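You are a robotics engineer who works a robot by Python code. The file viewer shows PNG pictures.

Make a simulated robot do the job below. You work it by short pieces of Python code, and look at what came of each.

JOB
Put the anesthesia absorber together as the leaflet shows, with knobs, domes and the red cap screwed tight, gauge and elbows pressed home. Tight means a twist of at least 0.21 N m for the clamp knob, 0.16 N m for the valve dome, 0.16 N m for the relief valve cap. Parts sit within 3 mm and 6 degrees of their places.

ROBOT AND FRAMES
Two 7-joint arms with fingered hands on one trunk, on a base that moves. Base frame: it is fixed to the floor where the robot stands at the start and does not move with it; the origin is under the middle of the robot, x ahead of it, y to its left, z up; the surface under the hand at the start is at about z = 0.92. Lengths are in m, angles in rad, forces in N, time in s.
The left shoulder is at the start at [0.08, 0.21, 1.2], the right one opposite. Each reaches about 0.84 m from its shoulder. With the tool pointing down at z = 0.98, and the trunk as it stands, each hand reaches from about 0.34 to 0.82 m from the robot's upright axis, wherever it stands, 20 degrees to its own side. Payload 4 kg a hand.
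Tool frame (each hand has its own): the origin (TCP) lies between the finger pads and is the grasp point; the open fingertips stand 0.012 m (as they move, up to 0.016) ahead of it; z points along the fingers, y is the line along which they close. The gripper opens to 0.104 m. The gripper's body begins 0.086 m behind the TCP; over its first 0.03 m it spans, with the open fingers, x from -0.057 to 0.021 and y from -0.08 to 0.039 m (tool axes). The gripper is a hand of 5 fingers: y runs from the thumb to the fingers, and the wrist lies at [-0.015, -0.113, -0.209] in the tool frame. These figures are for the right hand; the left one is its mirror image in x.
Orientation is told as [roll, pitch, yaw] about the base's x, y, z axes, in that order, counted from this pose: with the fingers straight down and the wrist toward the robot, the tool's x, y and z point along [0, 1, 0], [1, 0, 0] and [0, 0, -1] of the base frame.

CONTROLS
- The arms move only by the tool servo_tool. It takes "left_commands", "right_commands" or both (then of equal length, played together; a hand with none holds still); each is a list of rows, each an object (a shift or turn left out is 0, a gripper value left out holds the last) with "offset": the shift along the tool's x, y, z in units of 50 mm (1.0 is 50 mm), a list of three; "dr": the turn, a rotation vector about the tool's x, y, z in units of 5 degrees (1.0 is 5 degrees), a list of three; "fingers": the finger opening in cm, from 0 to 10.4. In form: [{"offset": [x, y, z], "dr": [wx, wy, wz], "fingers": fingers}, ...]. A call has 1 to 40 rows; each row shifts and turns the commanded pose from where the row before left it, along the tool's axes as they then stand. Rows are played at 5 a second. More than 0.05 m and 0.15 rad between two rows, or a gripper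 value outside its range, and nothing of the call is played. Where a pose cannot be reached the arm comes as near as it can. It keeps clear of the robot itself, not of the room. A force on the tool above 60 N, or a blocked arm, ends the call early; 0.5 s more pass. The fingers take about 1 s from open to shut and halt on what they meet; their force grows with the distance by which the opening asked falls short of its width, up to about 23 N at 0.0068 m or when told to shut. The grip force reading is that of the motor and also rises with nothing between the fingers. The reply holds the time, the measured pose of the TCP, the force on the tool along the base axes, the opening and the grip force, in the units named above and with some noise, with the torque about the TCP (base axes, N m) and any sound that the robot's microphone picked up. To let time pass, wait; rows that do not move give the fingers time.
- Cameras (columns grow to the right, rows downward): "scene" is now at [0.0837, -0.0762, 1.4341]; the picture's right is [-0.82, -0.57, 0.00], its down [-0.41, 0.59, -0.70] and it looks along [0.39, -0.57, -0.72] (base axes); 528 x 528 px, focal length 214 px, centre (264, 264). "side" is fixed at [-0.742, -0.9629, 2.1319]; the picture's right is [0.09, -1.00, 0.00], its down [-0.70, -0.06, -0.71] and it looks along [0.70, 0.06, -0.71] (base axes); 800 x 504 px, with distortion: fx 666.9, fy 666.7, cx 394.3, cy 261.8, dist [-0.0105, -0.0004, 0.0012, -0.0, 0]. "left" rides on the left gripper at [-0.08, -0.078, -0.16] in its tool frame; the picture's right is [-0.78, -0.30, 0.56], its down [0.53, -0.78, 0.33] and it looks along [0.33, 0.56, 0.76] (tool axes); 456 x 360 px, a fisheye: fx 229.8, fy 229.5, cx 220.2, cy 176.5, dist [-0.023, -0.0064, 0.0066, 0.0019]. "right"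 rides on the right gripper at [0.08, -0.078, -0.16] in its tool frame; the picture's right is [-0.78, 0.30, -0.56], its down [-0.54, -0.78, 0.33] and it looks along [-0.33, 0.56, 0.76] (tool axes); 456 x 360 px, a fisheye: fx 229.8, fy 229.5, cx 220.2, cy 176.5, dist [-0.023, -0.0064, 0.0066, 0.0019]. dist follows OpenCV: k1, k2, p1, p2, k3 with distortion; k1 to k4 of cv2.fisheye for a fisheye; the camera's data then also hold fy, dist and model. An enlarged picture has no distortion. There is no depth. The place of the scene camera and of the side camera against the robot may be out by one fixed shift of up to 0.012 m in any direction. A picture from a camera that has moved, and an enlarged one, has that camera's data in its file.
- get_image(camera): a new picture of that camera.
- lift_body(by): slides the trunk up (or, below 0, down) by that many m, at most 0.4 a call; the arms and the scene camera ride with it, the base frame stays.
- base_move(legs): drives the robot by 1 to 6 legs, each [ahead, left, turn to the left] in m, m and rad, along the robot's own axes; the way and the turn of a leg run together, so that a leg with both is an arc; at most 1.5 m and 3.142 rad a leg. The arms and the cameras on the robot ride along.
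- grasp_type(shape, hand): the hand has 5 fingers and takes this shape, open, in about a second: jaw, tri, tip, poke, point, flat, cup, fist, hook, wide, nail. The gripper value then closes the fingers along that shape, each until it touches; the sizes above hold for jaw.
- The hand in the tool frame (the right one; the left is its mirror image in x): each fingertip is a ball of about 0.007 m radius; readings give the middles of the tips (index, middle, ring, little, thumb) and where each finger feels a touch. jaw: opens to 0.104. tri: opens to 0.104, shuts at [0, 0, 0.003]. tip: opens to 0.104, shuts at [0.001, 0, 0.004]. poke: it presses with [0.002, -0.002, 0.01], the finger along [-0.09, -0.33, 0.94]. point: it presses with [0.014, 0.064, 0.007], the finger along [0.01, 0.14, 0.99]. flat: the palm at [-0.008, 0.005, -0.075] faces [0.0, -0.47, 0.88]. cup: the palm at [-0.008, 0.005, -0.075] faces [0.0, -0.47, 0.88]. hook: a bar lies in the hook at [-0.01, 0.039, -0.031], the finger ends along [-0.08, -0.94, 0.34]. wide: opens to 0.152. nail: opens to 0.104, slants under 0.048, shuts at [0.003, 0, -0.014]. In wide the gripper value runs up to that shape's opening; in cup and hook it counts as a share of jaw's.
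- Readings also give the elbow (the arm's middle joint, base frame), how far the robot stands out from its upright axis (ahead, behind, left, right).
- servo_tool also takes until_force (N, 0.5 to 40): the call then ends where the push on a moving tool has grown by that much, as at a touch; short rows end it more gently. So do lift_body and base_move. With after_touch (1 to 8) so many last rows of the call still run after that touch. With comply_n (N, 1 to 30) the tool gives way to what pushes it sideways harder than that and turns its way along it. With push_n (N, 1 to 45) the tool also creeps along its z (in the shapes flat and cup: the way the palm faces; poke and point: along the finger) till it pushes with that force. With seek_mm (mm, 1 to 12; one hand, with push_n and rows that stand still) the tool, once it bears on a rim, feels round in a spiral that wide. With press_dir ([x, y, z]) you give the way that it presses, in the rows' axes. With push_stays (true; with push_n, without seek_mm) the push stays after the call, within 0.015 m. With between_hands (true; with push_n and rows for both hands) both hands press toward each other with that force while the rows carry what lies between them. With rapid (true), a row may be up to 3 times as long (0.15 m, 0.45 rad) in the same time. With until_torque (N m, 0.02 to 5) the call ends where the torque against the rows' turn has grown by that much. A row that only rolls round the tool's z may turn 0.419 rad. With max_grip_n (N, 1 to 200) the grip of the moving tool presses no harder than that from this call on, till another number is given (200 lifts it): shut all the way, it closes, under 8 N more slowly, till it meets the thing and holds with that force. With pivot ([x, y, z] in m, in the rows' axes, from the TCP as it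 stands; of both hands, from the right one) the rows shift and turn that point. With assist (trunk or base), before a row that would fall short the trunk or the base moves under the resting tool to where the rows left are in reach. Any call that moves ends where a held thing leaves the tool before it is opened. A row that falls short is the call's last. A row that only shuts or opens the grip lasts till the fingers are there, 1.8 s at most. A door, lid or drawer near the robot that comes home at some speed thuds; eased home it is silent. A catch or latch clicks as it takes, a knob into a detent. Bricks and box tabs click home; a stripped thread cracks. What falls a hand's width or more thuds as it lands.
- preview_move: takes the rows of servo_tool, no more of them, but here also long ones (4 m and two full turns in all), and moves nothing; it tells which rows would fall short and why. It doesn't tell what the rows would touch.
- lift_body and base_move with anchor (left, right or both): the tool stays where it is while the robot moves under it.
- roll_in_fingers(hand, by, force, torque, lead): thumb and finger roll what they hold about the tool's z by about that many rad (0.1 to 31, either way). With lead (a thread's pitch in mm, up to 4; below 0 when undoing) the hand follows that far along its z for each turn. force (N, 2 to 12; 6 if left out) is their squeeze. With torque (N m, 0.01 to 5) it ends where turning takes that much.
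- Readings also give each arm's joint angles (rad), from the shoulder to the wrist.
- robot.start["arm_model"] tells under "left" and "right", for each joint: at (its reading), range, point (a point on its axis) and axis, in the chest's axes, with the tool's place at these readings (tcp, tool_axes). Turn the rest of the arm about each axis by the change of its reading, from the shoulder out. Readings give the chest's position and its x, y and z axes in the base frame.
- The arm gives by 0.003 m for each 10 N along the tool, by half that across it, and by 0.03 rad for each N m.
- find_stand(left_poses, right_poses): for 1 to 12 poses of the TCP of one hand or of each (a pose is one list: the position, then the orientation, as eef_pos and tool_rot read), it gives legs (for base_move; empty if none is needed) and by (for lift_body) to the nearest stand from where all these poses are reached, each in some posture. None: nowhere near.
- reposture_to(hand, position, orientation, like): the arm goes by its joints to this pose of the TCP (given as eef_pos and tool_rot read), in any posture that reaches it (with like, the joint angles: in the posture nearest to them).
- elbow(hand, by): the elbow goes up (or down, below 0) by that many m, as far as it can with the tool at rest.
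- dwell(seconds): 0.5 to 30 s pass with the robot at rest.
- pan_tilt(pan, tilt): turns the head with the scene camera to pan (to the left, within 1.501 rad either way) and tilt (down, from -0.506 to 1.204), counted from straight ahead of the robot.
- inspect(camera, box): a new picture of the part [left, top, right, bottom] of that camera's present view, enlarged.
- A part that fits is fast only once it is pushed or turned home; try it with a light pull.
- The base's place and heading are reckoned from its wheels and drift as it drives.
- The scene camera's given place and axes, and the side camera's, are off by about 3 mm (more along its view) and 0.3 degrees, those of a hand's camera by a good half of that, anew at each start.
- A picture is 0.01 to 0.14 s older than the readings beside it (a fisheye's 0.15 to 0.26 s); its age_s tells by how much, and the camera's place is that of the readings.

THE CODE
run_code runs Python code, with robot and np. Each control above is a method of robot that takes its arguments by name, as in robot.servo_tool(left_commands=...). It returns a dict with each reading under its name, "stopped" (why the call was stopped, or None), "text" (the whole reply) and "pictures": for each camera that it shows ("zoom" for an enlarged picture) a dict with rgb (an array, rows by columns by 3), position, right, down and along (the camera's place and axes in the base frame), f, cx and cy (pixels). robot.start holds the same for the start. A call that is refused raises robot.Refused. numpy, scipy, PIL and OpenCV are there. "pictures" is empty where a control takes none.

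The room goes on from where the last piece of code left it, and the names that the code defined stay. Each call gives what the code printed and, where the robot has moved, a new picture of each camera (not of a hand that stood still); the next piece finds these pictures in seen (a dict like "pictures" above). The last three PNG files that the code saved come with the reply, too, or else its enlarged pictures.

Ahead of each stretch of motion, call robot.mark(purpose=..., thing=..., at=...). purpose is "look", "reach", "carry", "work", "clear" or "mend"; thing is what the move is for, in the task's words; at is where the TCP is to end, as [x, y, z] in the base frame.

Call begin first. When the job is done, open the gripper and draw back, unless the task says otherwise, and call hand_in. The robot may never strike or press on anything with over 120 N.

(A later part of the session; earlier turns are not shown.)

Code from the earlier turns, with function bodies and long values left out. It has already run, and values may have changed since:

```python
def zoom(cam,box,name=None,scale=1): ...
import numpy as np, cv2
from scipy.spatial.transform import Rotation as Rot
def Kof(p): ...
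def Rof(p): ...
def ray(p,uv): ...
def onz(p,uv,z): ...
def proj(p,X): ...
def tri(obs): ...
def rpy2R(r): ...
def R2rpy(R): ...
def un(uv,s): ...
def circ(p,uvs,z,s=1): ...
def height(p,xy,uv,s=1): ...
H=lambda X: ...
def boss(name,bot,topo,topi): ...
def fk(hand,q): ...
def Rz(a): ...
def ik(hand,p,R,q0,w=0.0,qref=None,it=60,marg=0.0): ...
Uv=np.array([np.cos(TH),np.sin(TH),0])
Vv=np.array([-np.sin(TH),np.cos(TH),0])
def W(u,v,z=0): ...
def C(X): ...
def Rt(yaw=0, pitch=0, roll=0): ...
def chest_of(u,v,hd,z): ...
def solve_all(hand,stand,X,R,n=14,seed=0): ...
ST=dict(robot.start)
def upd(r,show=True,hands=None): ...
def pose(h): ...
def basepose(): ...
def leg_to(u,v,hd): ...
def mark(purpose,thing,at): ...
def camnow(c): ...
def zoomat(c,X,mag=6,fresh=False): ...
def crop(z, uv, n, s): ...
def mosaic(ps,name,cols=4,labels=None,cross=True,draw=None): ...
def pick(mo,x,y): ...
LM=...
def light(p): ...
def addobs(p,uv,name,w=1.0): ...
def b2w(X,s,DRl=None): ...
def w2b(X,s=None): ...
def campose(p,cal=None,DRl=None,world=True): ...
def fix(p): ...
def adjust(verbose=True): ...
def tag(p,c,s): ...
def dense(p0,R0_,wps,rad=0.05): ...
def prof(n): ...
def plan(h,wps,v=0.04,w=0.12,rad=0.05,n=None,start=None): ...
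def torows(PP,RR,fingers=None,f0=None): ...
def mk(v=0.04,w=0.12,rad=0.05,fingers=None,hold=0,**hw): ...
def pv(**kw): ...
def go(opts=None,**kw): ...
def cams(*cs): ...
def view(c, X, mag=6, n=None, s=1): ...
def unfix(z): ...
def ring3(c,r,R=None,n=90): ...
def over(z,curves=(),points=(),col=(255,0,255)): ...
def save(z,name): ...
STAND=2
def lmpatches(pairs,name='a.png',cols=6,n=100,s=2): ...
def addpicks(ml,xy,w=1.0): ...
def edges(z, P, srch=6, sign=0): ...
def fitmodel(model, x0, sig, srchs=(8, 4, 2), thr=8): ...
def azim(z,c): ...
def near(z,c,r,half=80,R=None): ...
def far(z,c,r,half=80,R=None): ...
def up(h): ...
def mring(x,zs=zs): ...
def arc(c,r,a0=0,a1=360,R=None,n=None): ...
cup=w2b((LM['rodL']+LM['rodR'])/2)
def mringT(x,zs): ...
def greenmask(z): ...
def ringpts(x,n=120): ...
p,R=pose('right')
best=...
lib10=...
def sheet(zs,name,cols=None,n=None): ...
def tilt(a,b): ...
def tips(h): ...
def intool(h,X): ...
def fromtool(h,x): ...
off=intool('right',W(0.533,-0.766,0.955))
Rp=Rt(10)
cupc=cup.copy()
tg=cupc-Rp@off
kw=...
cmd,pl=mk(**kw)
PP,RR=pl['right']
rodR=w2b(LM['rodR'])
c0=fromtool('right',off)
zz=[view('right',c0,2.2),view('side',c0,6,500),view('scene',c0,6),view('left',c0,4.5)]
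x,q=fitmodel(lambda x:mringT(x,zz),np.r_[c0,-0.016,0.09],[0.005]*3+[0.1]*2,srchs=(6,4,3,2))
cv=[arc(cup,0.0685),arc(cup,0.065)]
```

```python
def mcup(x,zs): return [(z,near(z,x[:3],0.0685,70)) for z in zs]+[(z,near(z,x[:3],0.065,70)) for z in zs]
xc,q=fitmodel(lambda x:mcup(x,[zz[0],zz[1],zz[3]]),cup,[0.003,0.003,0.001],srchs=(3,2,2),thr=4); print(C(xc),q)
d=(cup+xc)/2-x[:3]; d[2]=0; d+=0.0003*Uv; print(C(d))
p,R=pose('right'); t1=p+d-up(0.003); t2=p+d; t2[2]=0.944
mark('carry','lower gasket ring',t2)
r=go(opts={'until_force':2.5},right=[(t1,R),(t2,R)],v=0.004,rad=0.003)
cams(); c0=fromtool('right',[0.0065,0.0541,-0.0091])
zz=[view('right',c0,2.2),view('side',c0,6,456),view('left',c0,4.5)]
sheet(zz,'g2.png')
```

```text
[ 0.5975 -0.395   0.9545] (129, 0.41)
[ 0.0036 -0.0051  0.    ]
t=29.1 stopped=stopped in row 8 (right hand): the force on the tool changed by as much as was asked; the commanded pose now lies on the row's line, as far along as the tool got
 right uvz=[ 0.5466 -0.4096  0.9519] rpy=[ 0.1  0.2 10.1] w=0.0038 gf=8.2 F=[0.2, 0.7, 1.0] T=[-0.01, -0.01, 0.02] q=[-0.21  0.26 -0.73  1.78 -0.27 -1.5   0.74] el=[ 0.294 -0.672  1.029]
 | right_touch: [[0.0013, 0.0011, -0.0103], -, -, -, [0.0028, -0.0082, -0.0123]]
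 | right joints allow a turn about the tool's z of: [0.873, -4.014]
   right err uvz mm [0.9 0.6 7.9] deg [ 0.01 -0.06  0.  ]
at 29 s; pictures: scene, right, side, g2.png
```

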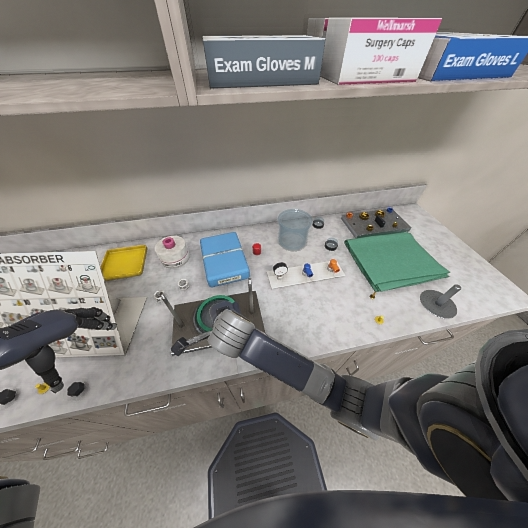

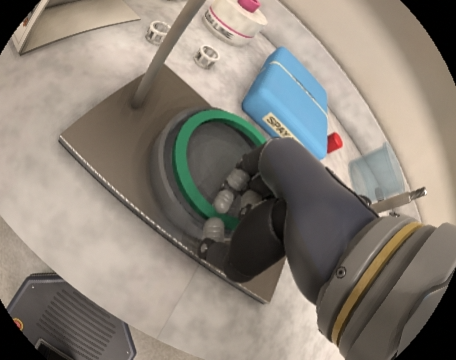

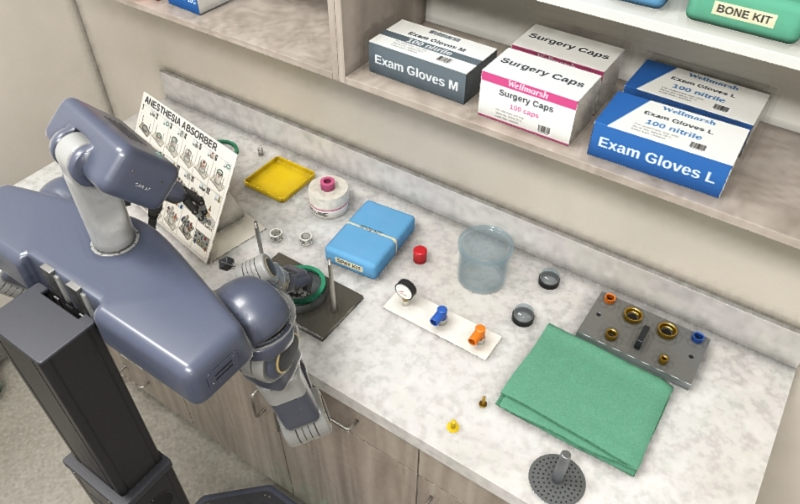

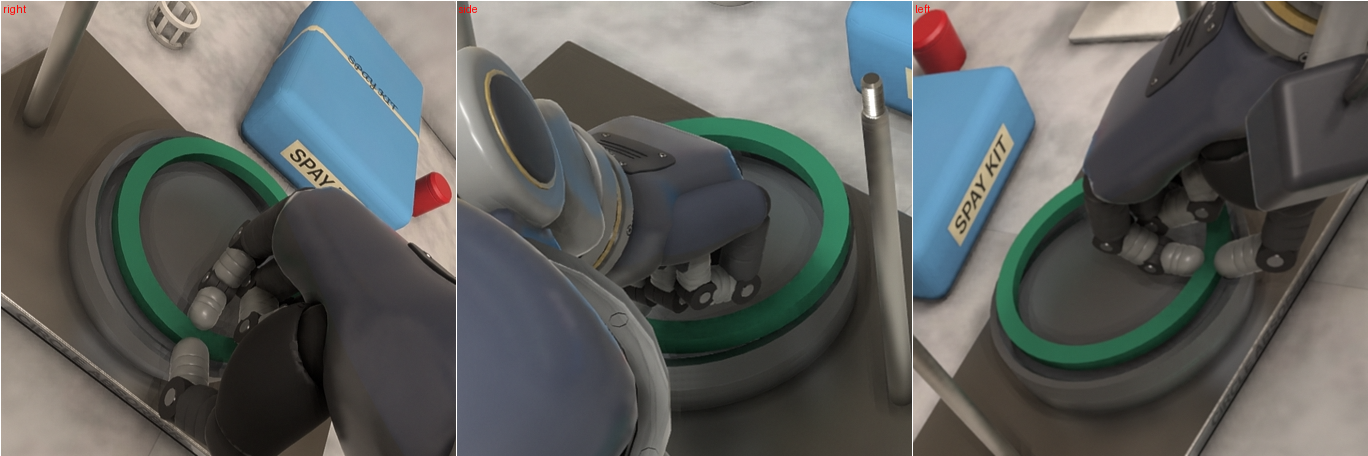

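```python
zz=[view('right',c0,2.2),view('side',c0,6,456),view('scene',c0,6,456),view('left',c0,4.5)]
res=[]
for dv in (0,-0.004,-0.008):
  for b in (0,0.1):
    x,q=fitmodel(lambda x:mringT(x,zz),np.r_[c0+dv*Vv+up((0.1-b)*0.05),0,b],[0.005]*3+[0.1]*2,srchs=(8,5,3,2)); print('ring',C(x[:3]),np.degrees(x[3:]),q,intool('right',x[:3])); res.append((q[0],x))
x=max(res,key=lambda a:a[0])[1]
sheet([over(over(z,[P for _,P in mringT(x,[z])]),cv,col=(0,255,255)) for z in zz],'g2.png',2)
```

```text
ring [ 0.6009 -0.3978  0.963 ] [-1.0074 -0.3623] (424, 0.26) [ 0.0021  0.0556 -0.0113]
ring [ 0.5987 -0.3961  0.9628] [2.1832 3.8734] (328, 0.43) [ 0.0042  0.0537 -0.011 ]
ring [ 0.6009 -0.3981  0.963 ] [-1.4881 -0.4198] (424, 0.24) [ 0.0019  0.0555 -0.0113]
ring [ 0.6005 -0.398   0.9601] [0.0295 4.1421] (326, 0.4) [ 0.002   0.0551 -0.0083]
ring [ 0.6009 -0.3981  0.963 ] [-1.4886 -0.4111] (423, 0.24) [ 0.0019  0.0555 -0.0113]
ring [ 0.5997 -0.399   0.9602] [-1.9964  5.0228] (306, 0.4) [ 0.0012  0.0542 -0.0085]
at 29 s; pictures: g2.png
```

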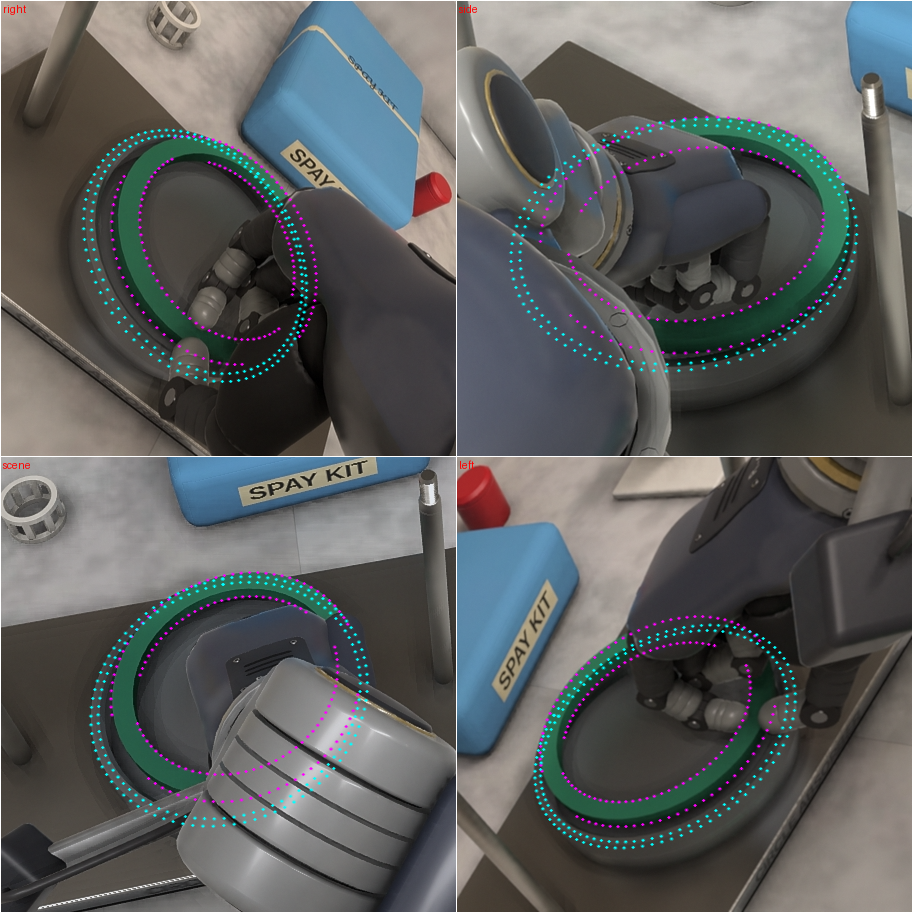

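```python
p,R=pose('right'); d=W(-0.0036,0.0038,0)
t2=p+d; t2[2]=0.946
mark('carry','lower gasket ring',t2)
r=go(opts={'until_force':2.5},right=[(p+d+up(0.0005),R),(t2,R)],v=0.003,rad=0.001)
cams(); c0=fromtool('right',[0.002,0.0555,-0.0105])
zz=[view('right',c0,2.2),view('side',c0,6,456),view('scene',c0,6,456),view('left',c0,4.5)]
res=[]
for dv in (0,0.004):
  for b in (0,0.1):
    x,q=fitmodel(lambda x:mringT(x,zz),np.r_[c0+dv*Vv+up((0.0-b)*0.05),0,b],[0.005]*3+[0.1]*2,srchs=(8,5,3,2)); print('ring',C(x[:3]),np.degrees(x[3:]),q,intool('right',x[:3])); res.append((q[0],x))
x=max(res,key=lambda a:a[0])[1]
sheet([zz[0],zz[1],zz[3]],'g2.png')
```

```text
t=30.6 stopped=stopped in row 5 (right hand): the force on the tool changed by as much as was asked; the commanded pose now lies on the row's line, as far along as the tool got
 right uvz=[ 0.5431 -0.4064  0.9506] rpy=[ 0.1  0.2 10.1] w=0.0033 gf=8.2 F=[0.4, -0.2, 0.1] T=[0.02, 0.05, 0.01] q=[-0.22  0.26 -0.74  1.78 -0.27 -1.51  0.76] el=[ 0.294 -0.673  1.028]
 | right_touch: [[0.003, 0.0022, -0.0113], -, -, -, [0.0022, -0.0085, -0.0121]]
 | right joints allow a turn about the tool's z of: [0.873, -4.014]
   right err uvz mm [ 0.2 -0.6  4.6] deg [ 0.  0. -0.]
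ring [ 0.5986 -0.3945  0.9601] [-3.4977 -2.5539] (371, 0.49) [ 0.002   0.0567 -0.0097]
ring [ 0.5988 -0.3949  0.9556] [0.1075 1.5042] (376, 0.42) [ 0.0015  0.0568 -0.0052]
ring [ 0.5985 -0.3938  0.9601] [-1.2885 -1.7814] (354, 0.45) [ 0.0027  0.0567 -0.0097]
ring [ 0.5963 -0.3928  0.9587] [0.6445 3.9131] (328, 0.49) [ 0.004   0.0546 -0.0083]
at 31 s; pictures: scene, right, side, g2.png
```

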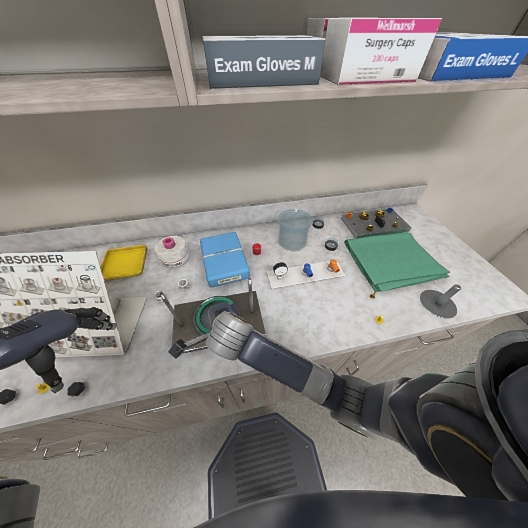

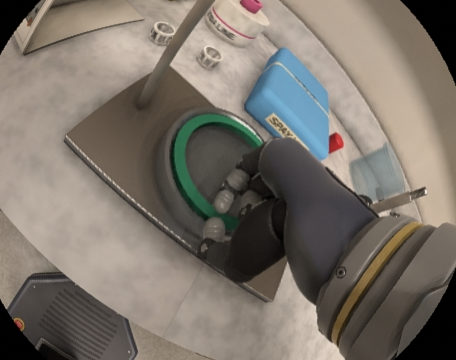

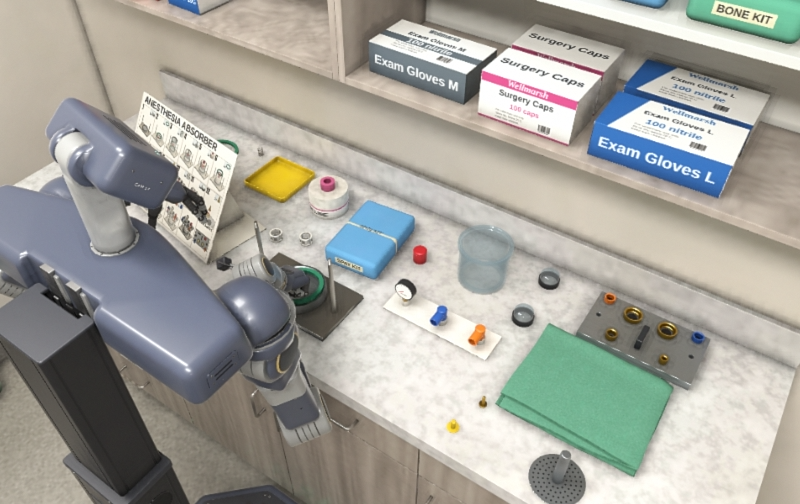

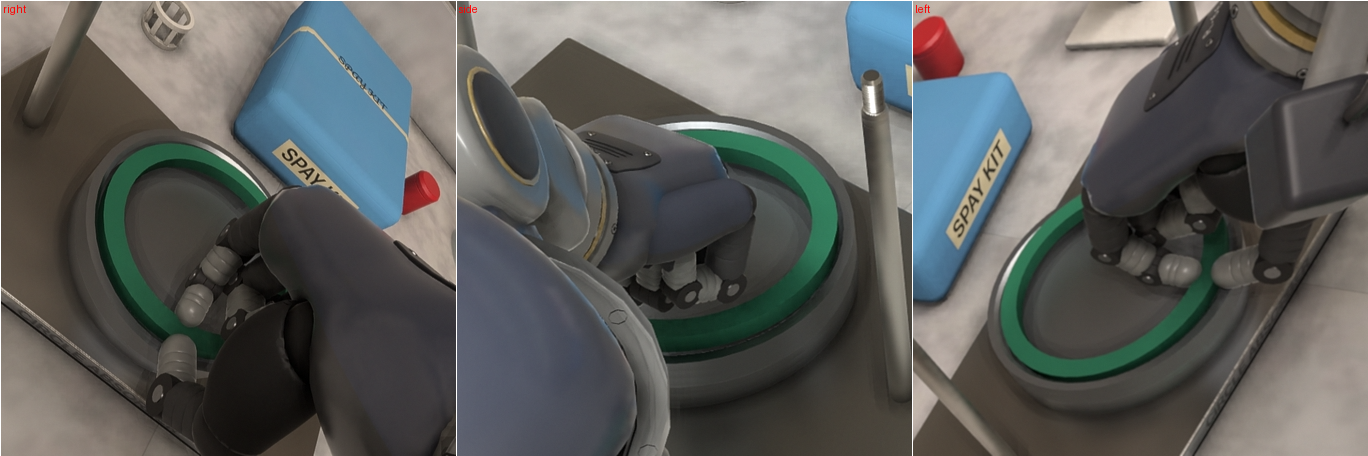

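```python
p,R=pose('right')
mark('clear','lower gasket ring',p+up(0.06))
r=upd(robot.servo_tool(right_commands=[{'fingers':1.8},{}]),hands=['right'])
cams('right'); z1=view('right',cup,2.2)
r=go(right=[(p+up(0.06)-0.01*Uv,R)],v=0.02)
cams(); sheet([z1,view('side',cup,6,456),view('left',cup,4.5)],'g2.png')
```

```text
t=32.3 stopped=None
 right uvz=[ 0.5435 -0.4067  0.9503] rpy=[ 0.1  0.2 10.1] w=0.018 gf=0.0 F=[0.2, 0.4, 0.2] T=[0.01, 0.0, 0.0] q=[-0.22  0.26 -0.74  1.78 -0.27 -1.51  0.76] el=[ 0.294 -0.673  1.024]
 | left_mean force: [-0.04, -0.07, -0.04]
 | right_mean force: [-0.1, 0.44, 0.04]
 | right joints allow a turn about the tool's z of: [0.873, -4.014]
t=33.8 stopped=None
 right uvz=[ 0.5333 -0.4061  1.0126] rpy=[ 0.2  0.1 10. ] w=0.0175 gf=0.0 F=[0.9, -0.4, 0.5] T=[-0.01, 0.02, -0.04] q=[-0.28  0.38 -0.72  1.9  -0.22 -1.74  0.75] el=[ 0.326 -0.663  1.036]
 | right joints allow a turn about the tool's z of: [0.524, -4.189]
   right err uvz mm [0.2 0.3 2. ] deg [ 0.13 -0.09 -0.06]
at 34 s; pictures: scene, right, side, g2.png
```

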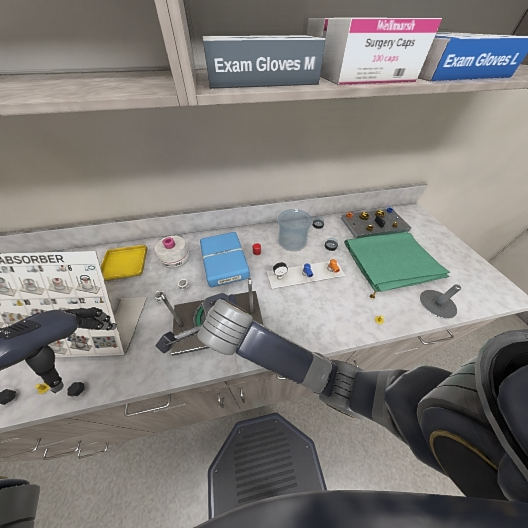

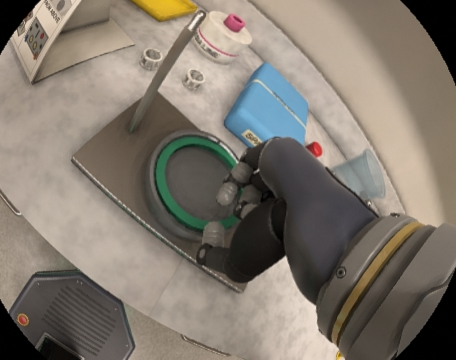

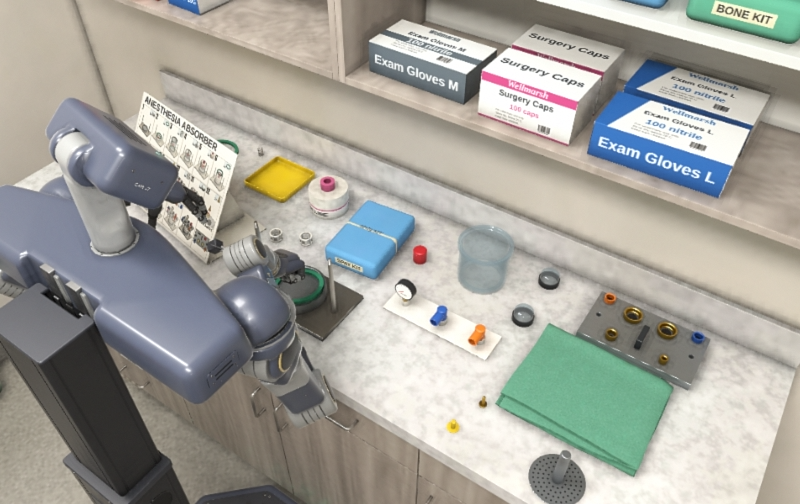

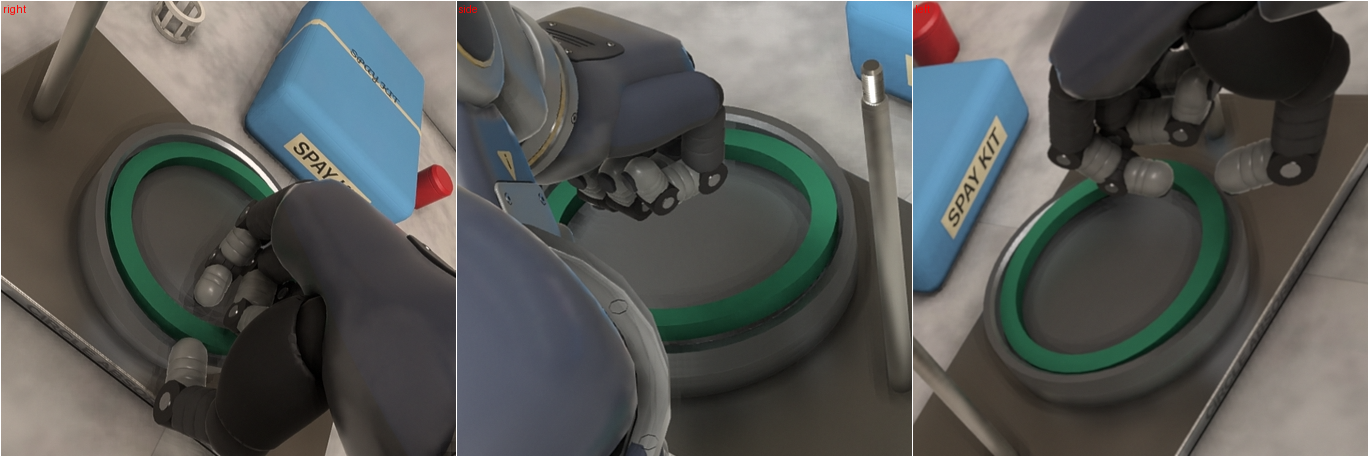

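```python
zz=[view('right',cup,2.4),view('side',cup,6,456),view('left',cup,4.5)]
res=[]
for h in (0.949,0.954):
  for b in (0,0.06,0.11):
    x,q=fitmodel(lambda x:mringT(x,zz),np.r_[cup[:2],h,0,b],[0.005]*3+[0.1]*2,srchs=(6,4,3,2)); print('ring',C(x[:3]),np.degrees(x[3:]),q); res.append((q[0],x))
x=max(res,key=lambda a:a[0])[1]
sheet([over(z,[P for _,P in mringT(x,[z])]) for z in zz],'g2.png')
nr=cup-0.06*Uv
sheet([view('right',nr,5),view('left',nr,6)],'g3.png')
```

```text
ring [ 0.5994 -0.3952  0.9509] [0.556  2.7254] (275, 0.44)
ring [ 0.5989 -0.395   0.9515] [-0.3929  5.0575] (295, 0.39)
ring [ 0.5985 -0.395   0.9515] [-0.799   6.1655] (291, 0.43)
ring [ 0.5984 -0.3942  0.9556] [0.9525 1.4913] (297, 0.54)
ring [ 0.5984 -0.394   0.9556] [1.3434 1.752 ] (292, 0.52)
ring [ 0.5968 -0.3939  0.9554] [1.3206 5.5909] (299, 0.45)
at 34 s; pictures: g2.png, g3.png
```

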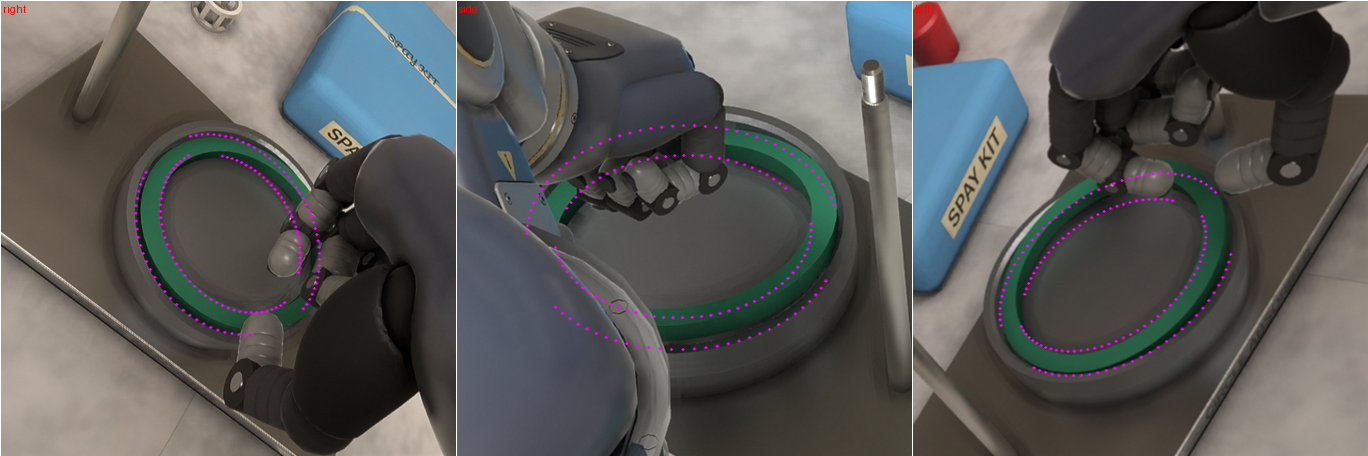

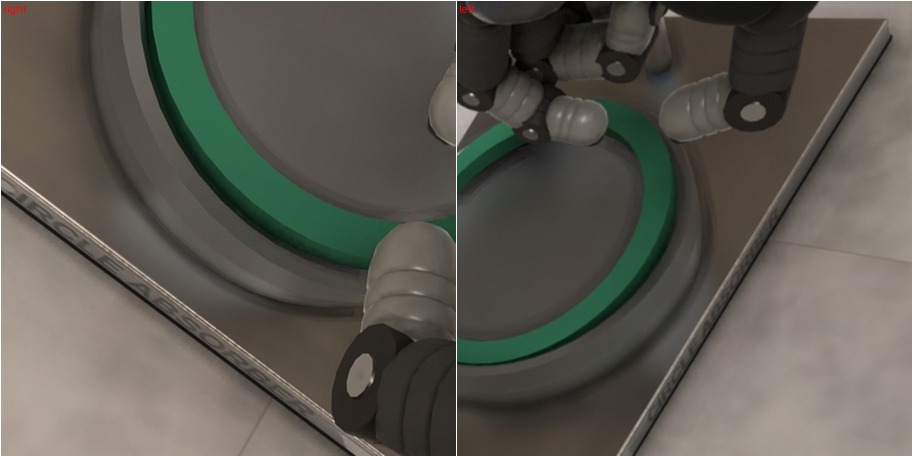

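```python
def chroma(z,kind='g'):
    im=z['rgb'].astype(float)+3; s=im.sum(-1)
    g={'g':(im[...,1]-im[...,0])/s*500,'y':(im[...,0]+im[...,1]-2*im[...,2])/s*200,'r':(im[...,0]-im[...,1])/s*300,'b':(im[...,2]-im[...,0])/s*300}[kind]
    o=dict(z); o['rgb']=np.repeat(np.clip(g,0,110)[...,None],3,-1)/1.7; return o
def fitring(zz,c0,tries=((0,0),(0,0.1)),show='g2.png'):
    zc=[chroma(z) for z in zz]; res=[]
    for dz,b in tries:
        x,q=fitmodel(lambda x:mringT(x,zc),np.r_[c0+up(dz),0,b],[0.01]*3+[0.2]*2,srchs=(12,8,5,3),thr=12); print('ring',C(x[:3]),np.degrees(x[3:]),q); res.append((q[0],x))
    x=max(res,key=lambda a:a[0])[1]
    if show: sheet([over(z,[P for _,P in mringT(x,[z])]) for z in zz],show)
    return x
x=fitring(zz,cup)
```

```text
ring [ 0.5973 -0.3947  0.9578] [-5.8803  4.096 ] (310, 0.5)
ring [ 0.5973 -0.3947  0.9578] [-5.8754  4.0998] (310, 0.5)
at 34 s; pictures: g2.png
```

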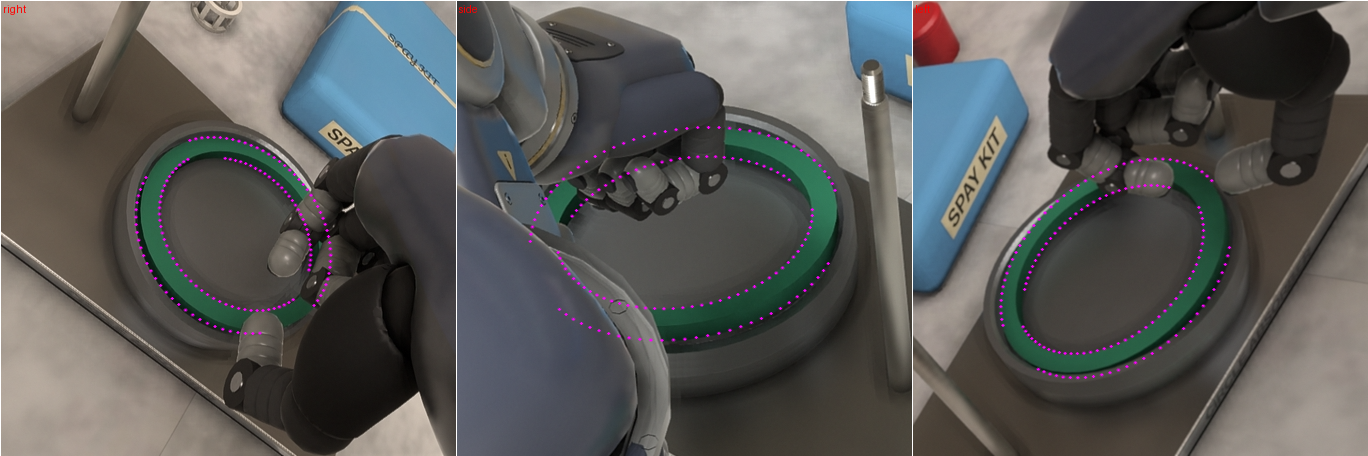

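```python
ti=np.array(ST['right_fingertips'][0]); print(ti)
R=Rt(0); pt=W(0.5515,-0.423,0)
t1=pt-R@ti; t1[2]=0.972; t2=t1.copy(); t2[2]=0.942
mark('mend','lower gasket ring',t2)
r=go(right=[(t1+up(0.015),R),(t1,R)],v=0.02)
r=go(opts={'until_force':5},right=[(t2,R)],v=0.005)
cams(); zz=[view('right',cup,2.4),view('side',cup,6,456),view('left',cup,4.5)]
x=fitring(zz,cup,tries=((-0.004,0),(0,0.1)))
```

```text
[ 0.0031  0.0162 -0.0133]
t=35.0 stopped=None
 right uvz=[ 0.5344 -0.4269  0.9704] rpy=[ 0.  -0.2  0.1] w=0.0175 gf=0.1 F=[-0.1, -0.3, 0.0] T=[-0.01, 0.03, 0.01] q=[-0.27  0.27 -0.72  1.85 -0.36 -1.67  0.89] el=[ 0.296 -0.668  1.024]
 | right joints allow a turn about the tool's z of: [0.524, -4.363]
   right err uvz mm [-0.9 -0.8 -1.6] deg [ 0.   -0.17  0.06]
t=36.9 stopped=None
 right uvz=[ 0.5356 -0.4267  0.9449] rpy=[ 0.1 -0.3 -0.1] w=0.0182 gf=0.1 F=[0.0, -0.3, 3.1] T=[0.02, -0.08, -0.02] q=[-0.25  0.22 -0.72  1.8  -0.39 -1.57  0.91] el=[ 0.28  -0.673  1.021]
 | right_touch: [[0.0056, 0.0131, -0.0074], -, -, -, -]
 | right joints allow a turn about the tool's z of: [0.698, -4.189]
   right err uvz mm [ 0.3 -0.6  2.9] deg [ 0.06 -0.29 -0.11]
ring [ 0.5973 -0.3944  0.95  ] [ 0.3314 -0.1324] (228, 0.46)
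ring [ 0.5986 -0.3945  0.9529] [-0.0229  4.6297] (231, 0.86)
at 37 s; pictures: scene, right, side, g2.png
```

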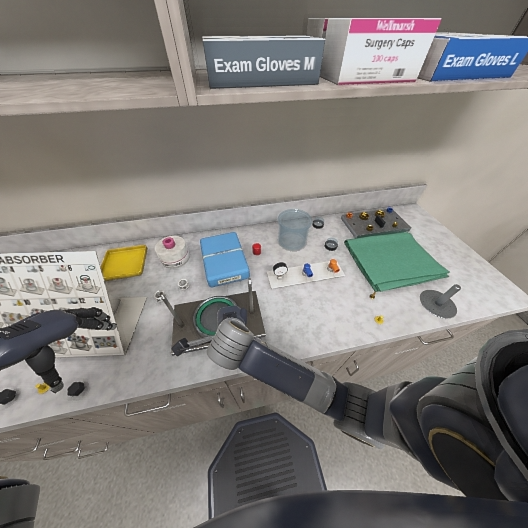

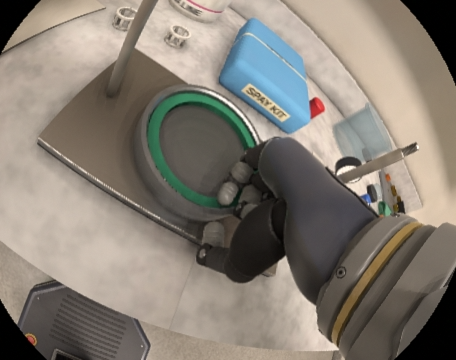

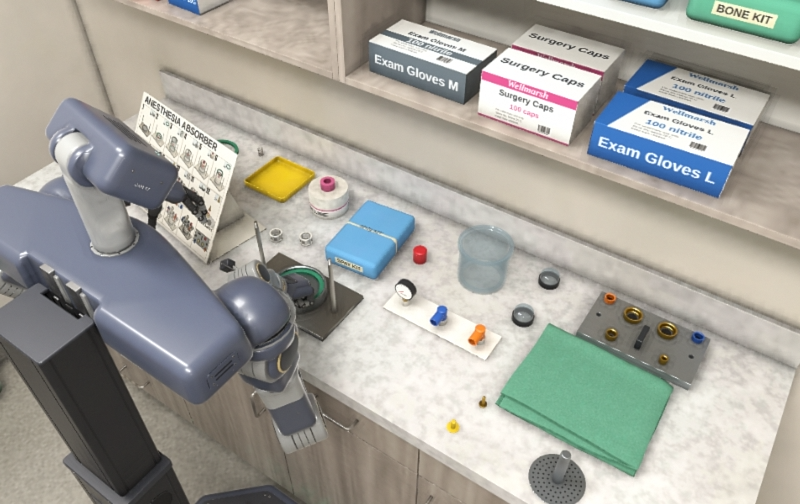

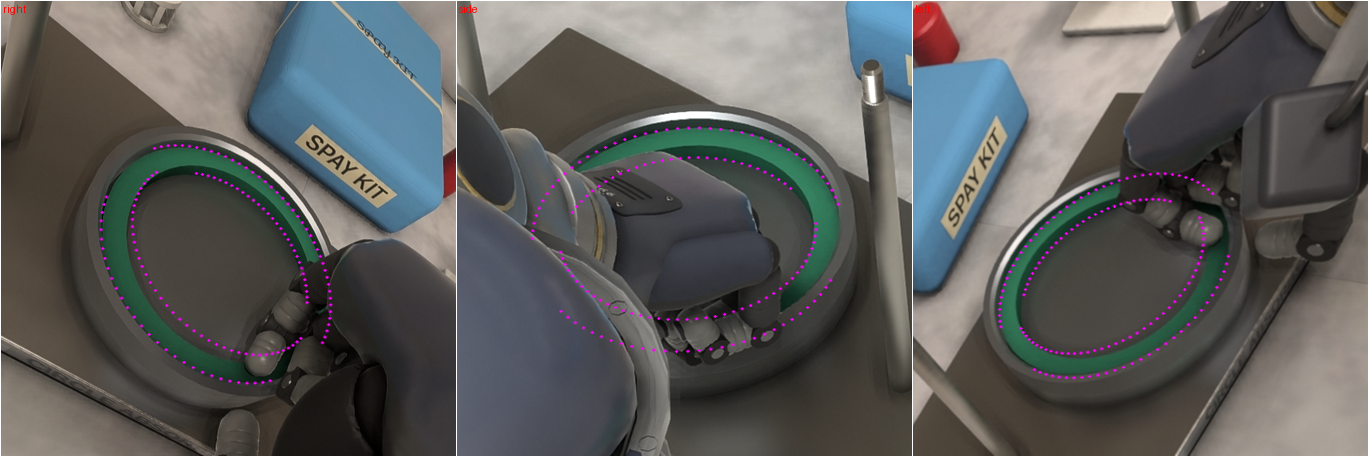

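```python
CUP=b2w(W(0.5975,-0.3944,0.943),STAND); LM['cup']=CUP
lib11=r'''
def sd_box(P,lo,hi):
    lo=np.array(lo);hi=np.array(hi);q=np.abs(P-(lo+hi)/2)-(hi-lo)/2
    return np.linalg.norm(np.maximum(q,0),axis=1)+np.minimum(q.max(1),0)
def sd_cyl(P,u,v,r,z0,z1):
    q=np.c_[np.hypot(P[:,0]-u,P[:,1]-v)-r,np.abs(P[:,2]-(z0+z1)/2)-(z1-z0)/2]
    return np.linalg.norm(np.maximum(q,0),axis=1)+np.minimum(q.max(1),0)
_a=np.array([0.548,-0.133,0.92]);_b=np.array([0.628,0.285,0.92]);_c=np.array([0.688,-0.16,1.186])
_e1=(_b-_a)/np.linalg.norm(_b-_a);_e2=_c-_a-_e1*np.dot(_c-_a,_e1);_l2=np.linalg.norm(_e2);_e2/=_l2
_LR=np.array([_e1,_e2,np.cross(_e1,_e2)]).T
OBST={'counter':lambda P:sd_box(P,[0.425,-1.47,0],[1.1,0.57,0.919]),
 'shelf':lambda P:sd_box(P,[0.742,-1.6,1.42],[1.1,0.7,2.2]),
 'wall':lambda P:sd_box(P,[1.045,-2,0],[1.5,1,1.02]),'wall2':lambda P:sd_box(P,[1.065,-2,0],[1.5,1,3]),
 'rodL':lambda P:sd_cyl(P,0.5945,-0.2834,0.006,0.92,1.106),'rodR':lambda P:sd_cyl(P,0.595,-0.4992,0.006,0.92,1.106),
 'leaflet':lambda P:sd_box((P-_a)@_LR,[-0.003,0,-0.004],[0.432,_l2+0.003,0.004]),
 'spay':lambda P:sd_box(P,[0.745,-0.5,0.9],[0.95,-0.34,0.96]),
 'gauge':lambda P:sd_cyl(P,0.718,-0.617,0.025,0.92,0.995),
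 'lime':lambda P:sd_cyl(P,0.902,-0.243,0.054,0.92,1.01)}
def bodypts(h,p,R,P=None,width=0.05):
    s=1 if h=='right' else -1; o=[];y=width/2+0.007
    def cap(a,b,r,n,name):
        for t in np.linspace(0,1,n): o.append((np.array(a)*(1-t)+np.array(b)*t,r,name))
    T=lambda x:p+R@(np.array(x)*[s,1,1])
    wr=T([-0.015,-0.113,-0.209])
    cap(wr+R[:,0]*0.015,wr-R[:,0]*0.015,0.045,2,'wrist')
    cap(T([-0.015,-0.071,-0.153]),T([-0.015,-0.04,-0.115]),0.042,2,'cuff')
    for x in (0.003,-0.038):
        cap(T([x,-0.035,-0.11]),T([x,0.025,-0.078]),0.02,4,'palm')
        cap(T([x,0.03,-0.07]),T([x,max(y,0.04),-0.03]),0.013,3,'knuckle')
    cap(T([0.004,max(y,0.035),-0.03]),T([0.003,y,0.003]),0.009,3,'finger')
    cap(T([0,-0.035,-0.09]),T([0,-max(y,0.042),-0.03]),0.014,4,'thumb');cap(T([0,-max(y,0.04),-0.025]),T([0,-y,0.003]),0.009,3,'thumb')
    cap(T([0.082,-0.083,-0.168]),T([0.03,-0.08,-0.165]),0.027,2,'camera')
    if P is not None:
        cap(P[1],P[3],0.058,7,'upper');cap(P[3],P[5],0.045,8,'fore')
    return np.array([a[0] for a in o]),np.array([a[1] for a in o]),[a[2] for a in o]
def chestnow(): return np.array(ST['chest position']),Rz(ST['robot x, y, heading'][2])
def check(h,PP,RR,q=None,chest=None,width=0.05,held=(),skip=(),lim=0.035,quiet=False):
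    c,Rc=chest or chestnow(); q=np.array(ST[h+'_joint angles'] if q is None else q); best={};emax=0;qs=[]
    for i,(p,R) in enumerate(zip(PP,RR)):
        q,e=ik(h,Rc.T@(p+up(0.004)-c),Rc.T@R,q,it=25); emax=max(emax,e);qs.append(q)
        P=fk(h,q)[2]@Rc.T+c
        X,r,nm=bodypts(h,p,R,P,width)
        for x,rr in held: X=np.r_[X,[p+R@np.array(x)]];r=np.r_[r,rr];nm=nm+['held']
        Xc=b2w(X,STAND)@np.array([Uv,Vv,[0,0,1]]).T
        for k,f in OBST.items():
            if k in skip: continue
            d=f(Xc)-r
            for j in np.where(d<lim)[0]:
                key=(k,nm[j])
                if key not in best or d[j]<best[key][0]: best[key]=(round(float(d[j]),3),i)
    if not quiet: print(h,'rows',len(PP)-1,'ikerr %.4f'%emax,'q_end',q.round(2),'elbow',C(P[3]).round(3),'q6min %.2f'%min(a[5] for a in qs),best)
    return q,emax,best
def chk(width=0.05,held=(),skip=(),**kw):
    cmd,pl=mk(**kw)
    for h,(PP,RR) in pl.items(): check(h,PP,RR,width=width,held=held,skip=skip)
'''
exec(lib11); open('lib.py','a').write(lib11)
c0=W(0.907,-0.727,0.919)
zz=[view('scene',c0+up(0.06),6,300,1.7),view('side',c0+up(0.06),6,506)]
def mcan(x,zs):
    R=tilt(x[3],x[4]);c=x[:3];n=R[:,2];o=[]
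    for z in zs: o+=[(z,near(z,c,0.061,80,R)),(z,far(z,c+n*x[5],x[6],88,R))]
    return o
x,q=fitmodel(lambda x:mcan(x,zz),np.r_[c0,0,0,0.112,0.0675],[0.01,0.01,0.0005,1e-4,1e-4,0.004,0.002],srchs=(10,6,4,3),thr=4); print(C(x[:3]),x[3:],q); can=x[:3].copy()
sheet([over(z,[P for _,P in mcan(x,[z])]) for z in zz],'g2.png')
kw=dict(right=[(W(0.525,-0.427,0.99),Rt(0)),(W(0.485,-0.47,1.02),Rt(0)),(W(0.50,-0.62,1.06),Rt(0)),(W(0.80,-0.715,1.085),Rt(0)),(can+up(0.145)+0.003*Vv,Rt(0))])
chk(width=0.02,**kw)
```

```text
[ 0.9052 -0.7274  0.9173] [-0.     -0.      0.1141  0.0667] (173, 0.43)
right rows 19 ikerr 0.0000 q_end [ 0.17  1.24 -0.21  0.51  0.25 -1.1  -0.08] elbow [ 0.5   -0.722  1.205] q6min -1.88 {('counter', 'finger'): (0.014, 0), ('counter', 'thumb'): (0.014, 0), ('rodR', 'palm'): (0.027, 0), ('rodR', 'knuckle'): (0.024, 0)}
at 37 s; pictures: g2.png
```

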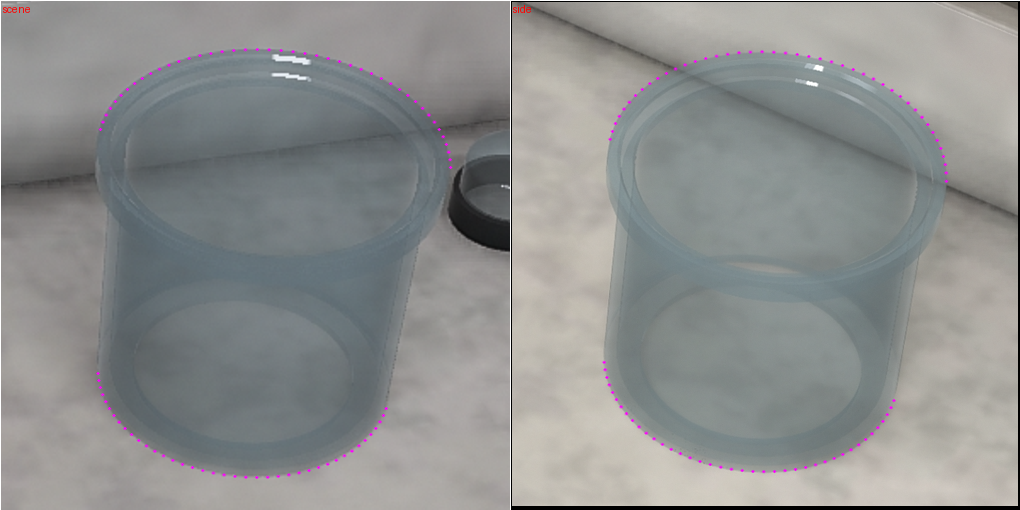

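```python
mark('reach','canister',can+up(0.145))
r=go(**kw)
r=upd(robot.grasp_type(shape='wide',hand='right'),hands=['right']); print(r['right_fingertips'])
cams(); zz=[view('right',can+up(0.09),1.6),view('side',can+up(0.14),4,456),view('scene',can+up(0.12),5,456)]
sheet([over(z,[arc(can+up(0.114),0.067)],tips('right')) for z in zz],'g2.png')
```

```text
t=41.7 stopped=None
 right uvz=[ 0.9061 -0.7235  1.0587] rpy=[ 0.1  0.4 -0.1] w=0.0176 gf=0.1 F=[-0.6, 0.2, -0.1] T=[-0.03, 0.0, 0.02] q=[ 0.16  1.22 -0.19  0.54  0.23 -1.11 -0.07] el=[ 0.502 -0.723  1.195]
 | right joints allow a turn about the tool's z of: [0.873, -0.524]
   right err uvz mm [ 0.9  0.9 -3.6] deg [ 0.06  0.4  -0.11]
t=42.6 stopped=None
 right uvz=[ 0.9063 -0.7234  1.0588] rpy=[ 0.1  0.4 -0.1] w=0.1478 gf=0.0 F=[-0.1, 1.0, -0.2] T=[-0.06, -0.02, -0.02] q=[ 0.16  1.22 -0.19  0.54  0.23 -1.11 -0.07] el=[ 0.502 -0.723  1.195]
[[0.0067, 0.0801, -0.0133], [-0.011, 0.0772, -0.011], [-0.0276, 0.074, -0.0106], [-0.0464, 0.0696, -0.0284], [-0.0007, -0.0822, -0.0137]]
at 43 s; pictures: scene, right, side, g2.png
```

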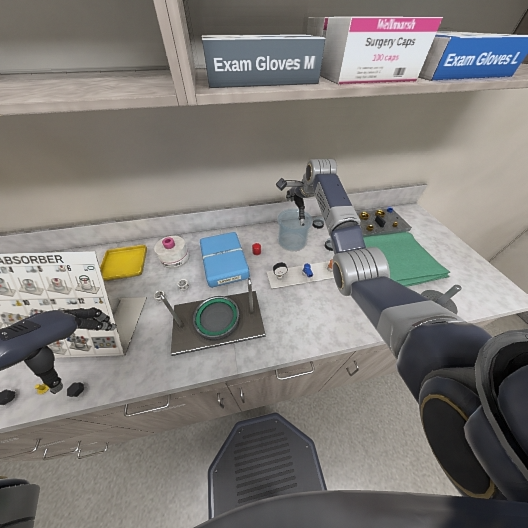

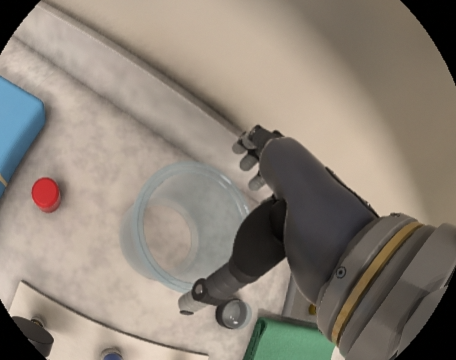

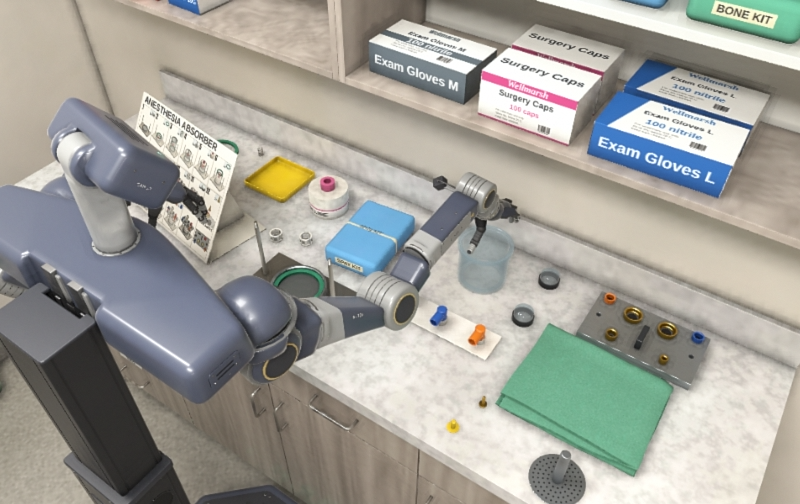

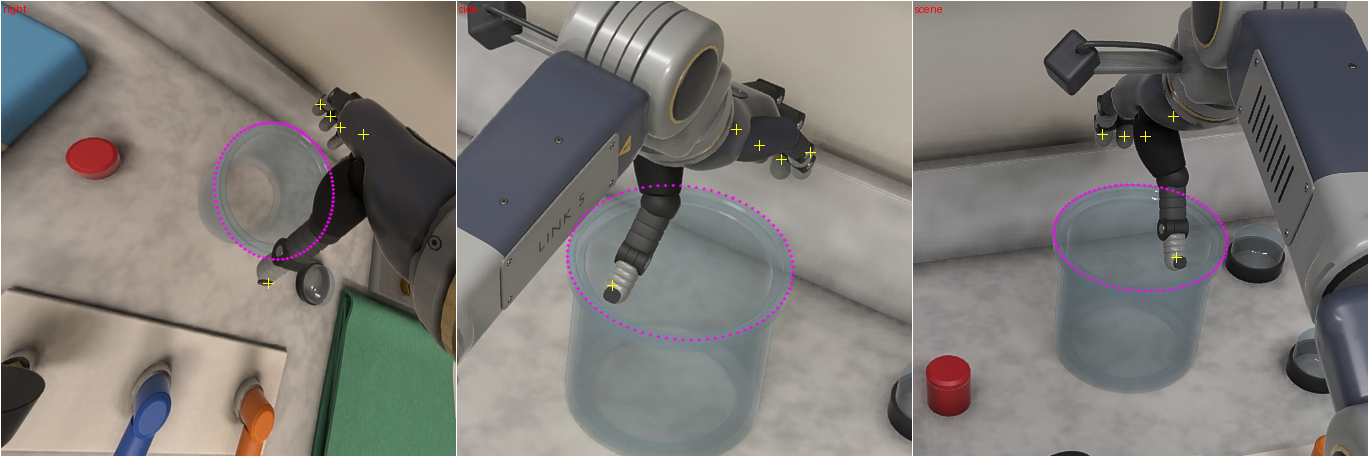

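```python
t=W(0.9068,-0.7235,1.008)
mark('reach','canister',t)
r=go(opts={'until_force':2.5},right=[(W(0.9068,-0.7235,1.04),Rt(0)),(t,Rt(0))],v=0.006,fingers=15.2); print(r['right_fingertips'])
cams(); zz=[view('right',can+up(0.09),1.6),view('side',can+up(0.11),5,456),view('scene',can+up(0.11),6,456)]
sheet([over(z,[arc(can+up(0.114),0.067)]) for z in zz],'g2.png')
```

```text
t=45.4 stopped=stopped in row 10 (right hand): the force on the tool changed by as much as was asked; the commanded pose now lies on the row's line, as far along as the tool got
 right uvz=[ 0.9065 -0.7243  1.0171] rpy=[-0.1  0.3 -0.1] w=0.1519 gf=0.0 F=[-0.3, 0.3, 0.8] T=[-0.01, 0.06, -0.01] q=[ 0.16  1.17 -0.19  0.49  0.22 -1.01 -0.09] el=[ 0.493 -0.722  1.185]
 | right_touch: [-, -, -, -, [0.0004, -0.0688, -0.0169]]
 | right joints allow a turn about the tool's z of: [0.873, -0.349]
   right err uvz mm [-0.3 -0.8  9.1] deg [-0.11  0.29 -0.11]
[[0.0059, 0.0816, -0.0133], [-0.011, 0.0827, -0.014], [-0.0283, 0.0832, -0.0176], [-0.046, 0.0782, -0.0378], [0.001, -0.084, -0.0158]]
at 45 s; pictures: scene, right, side, g2.png
```

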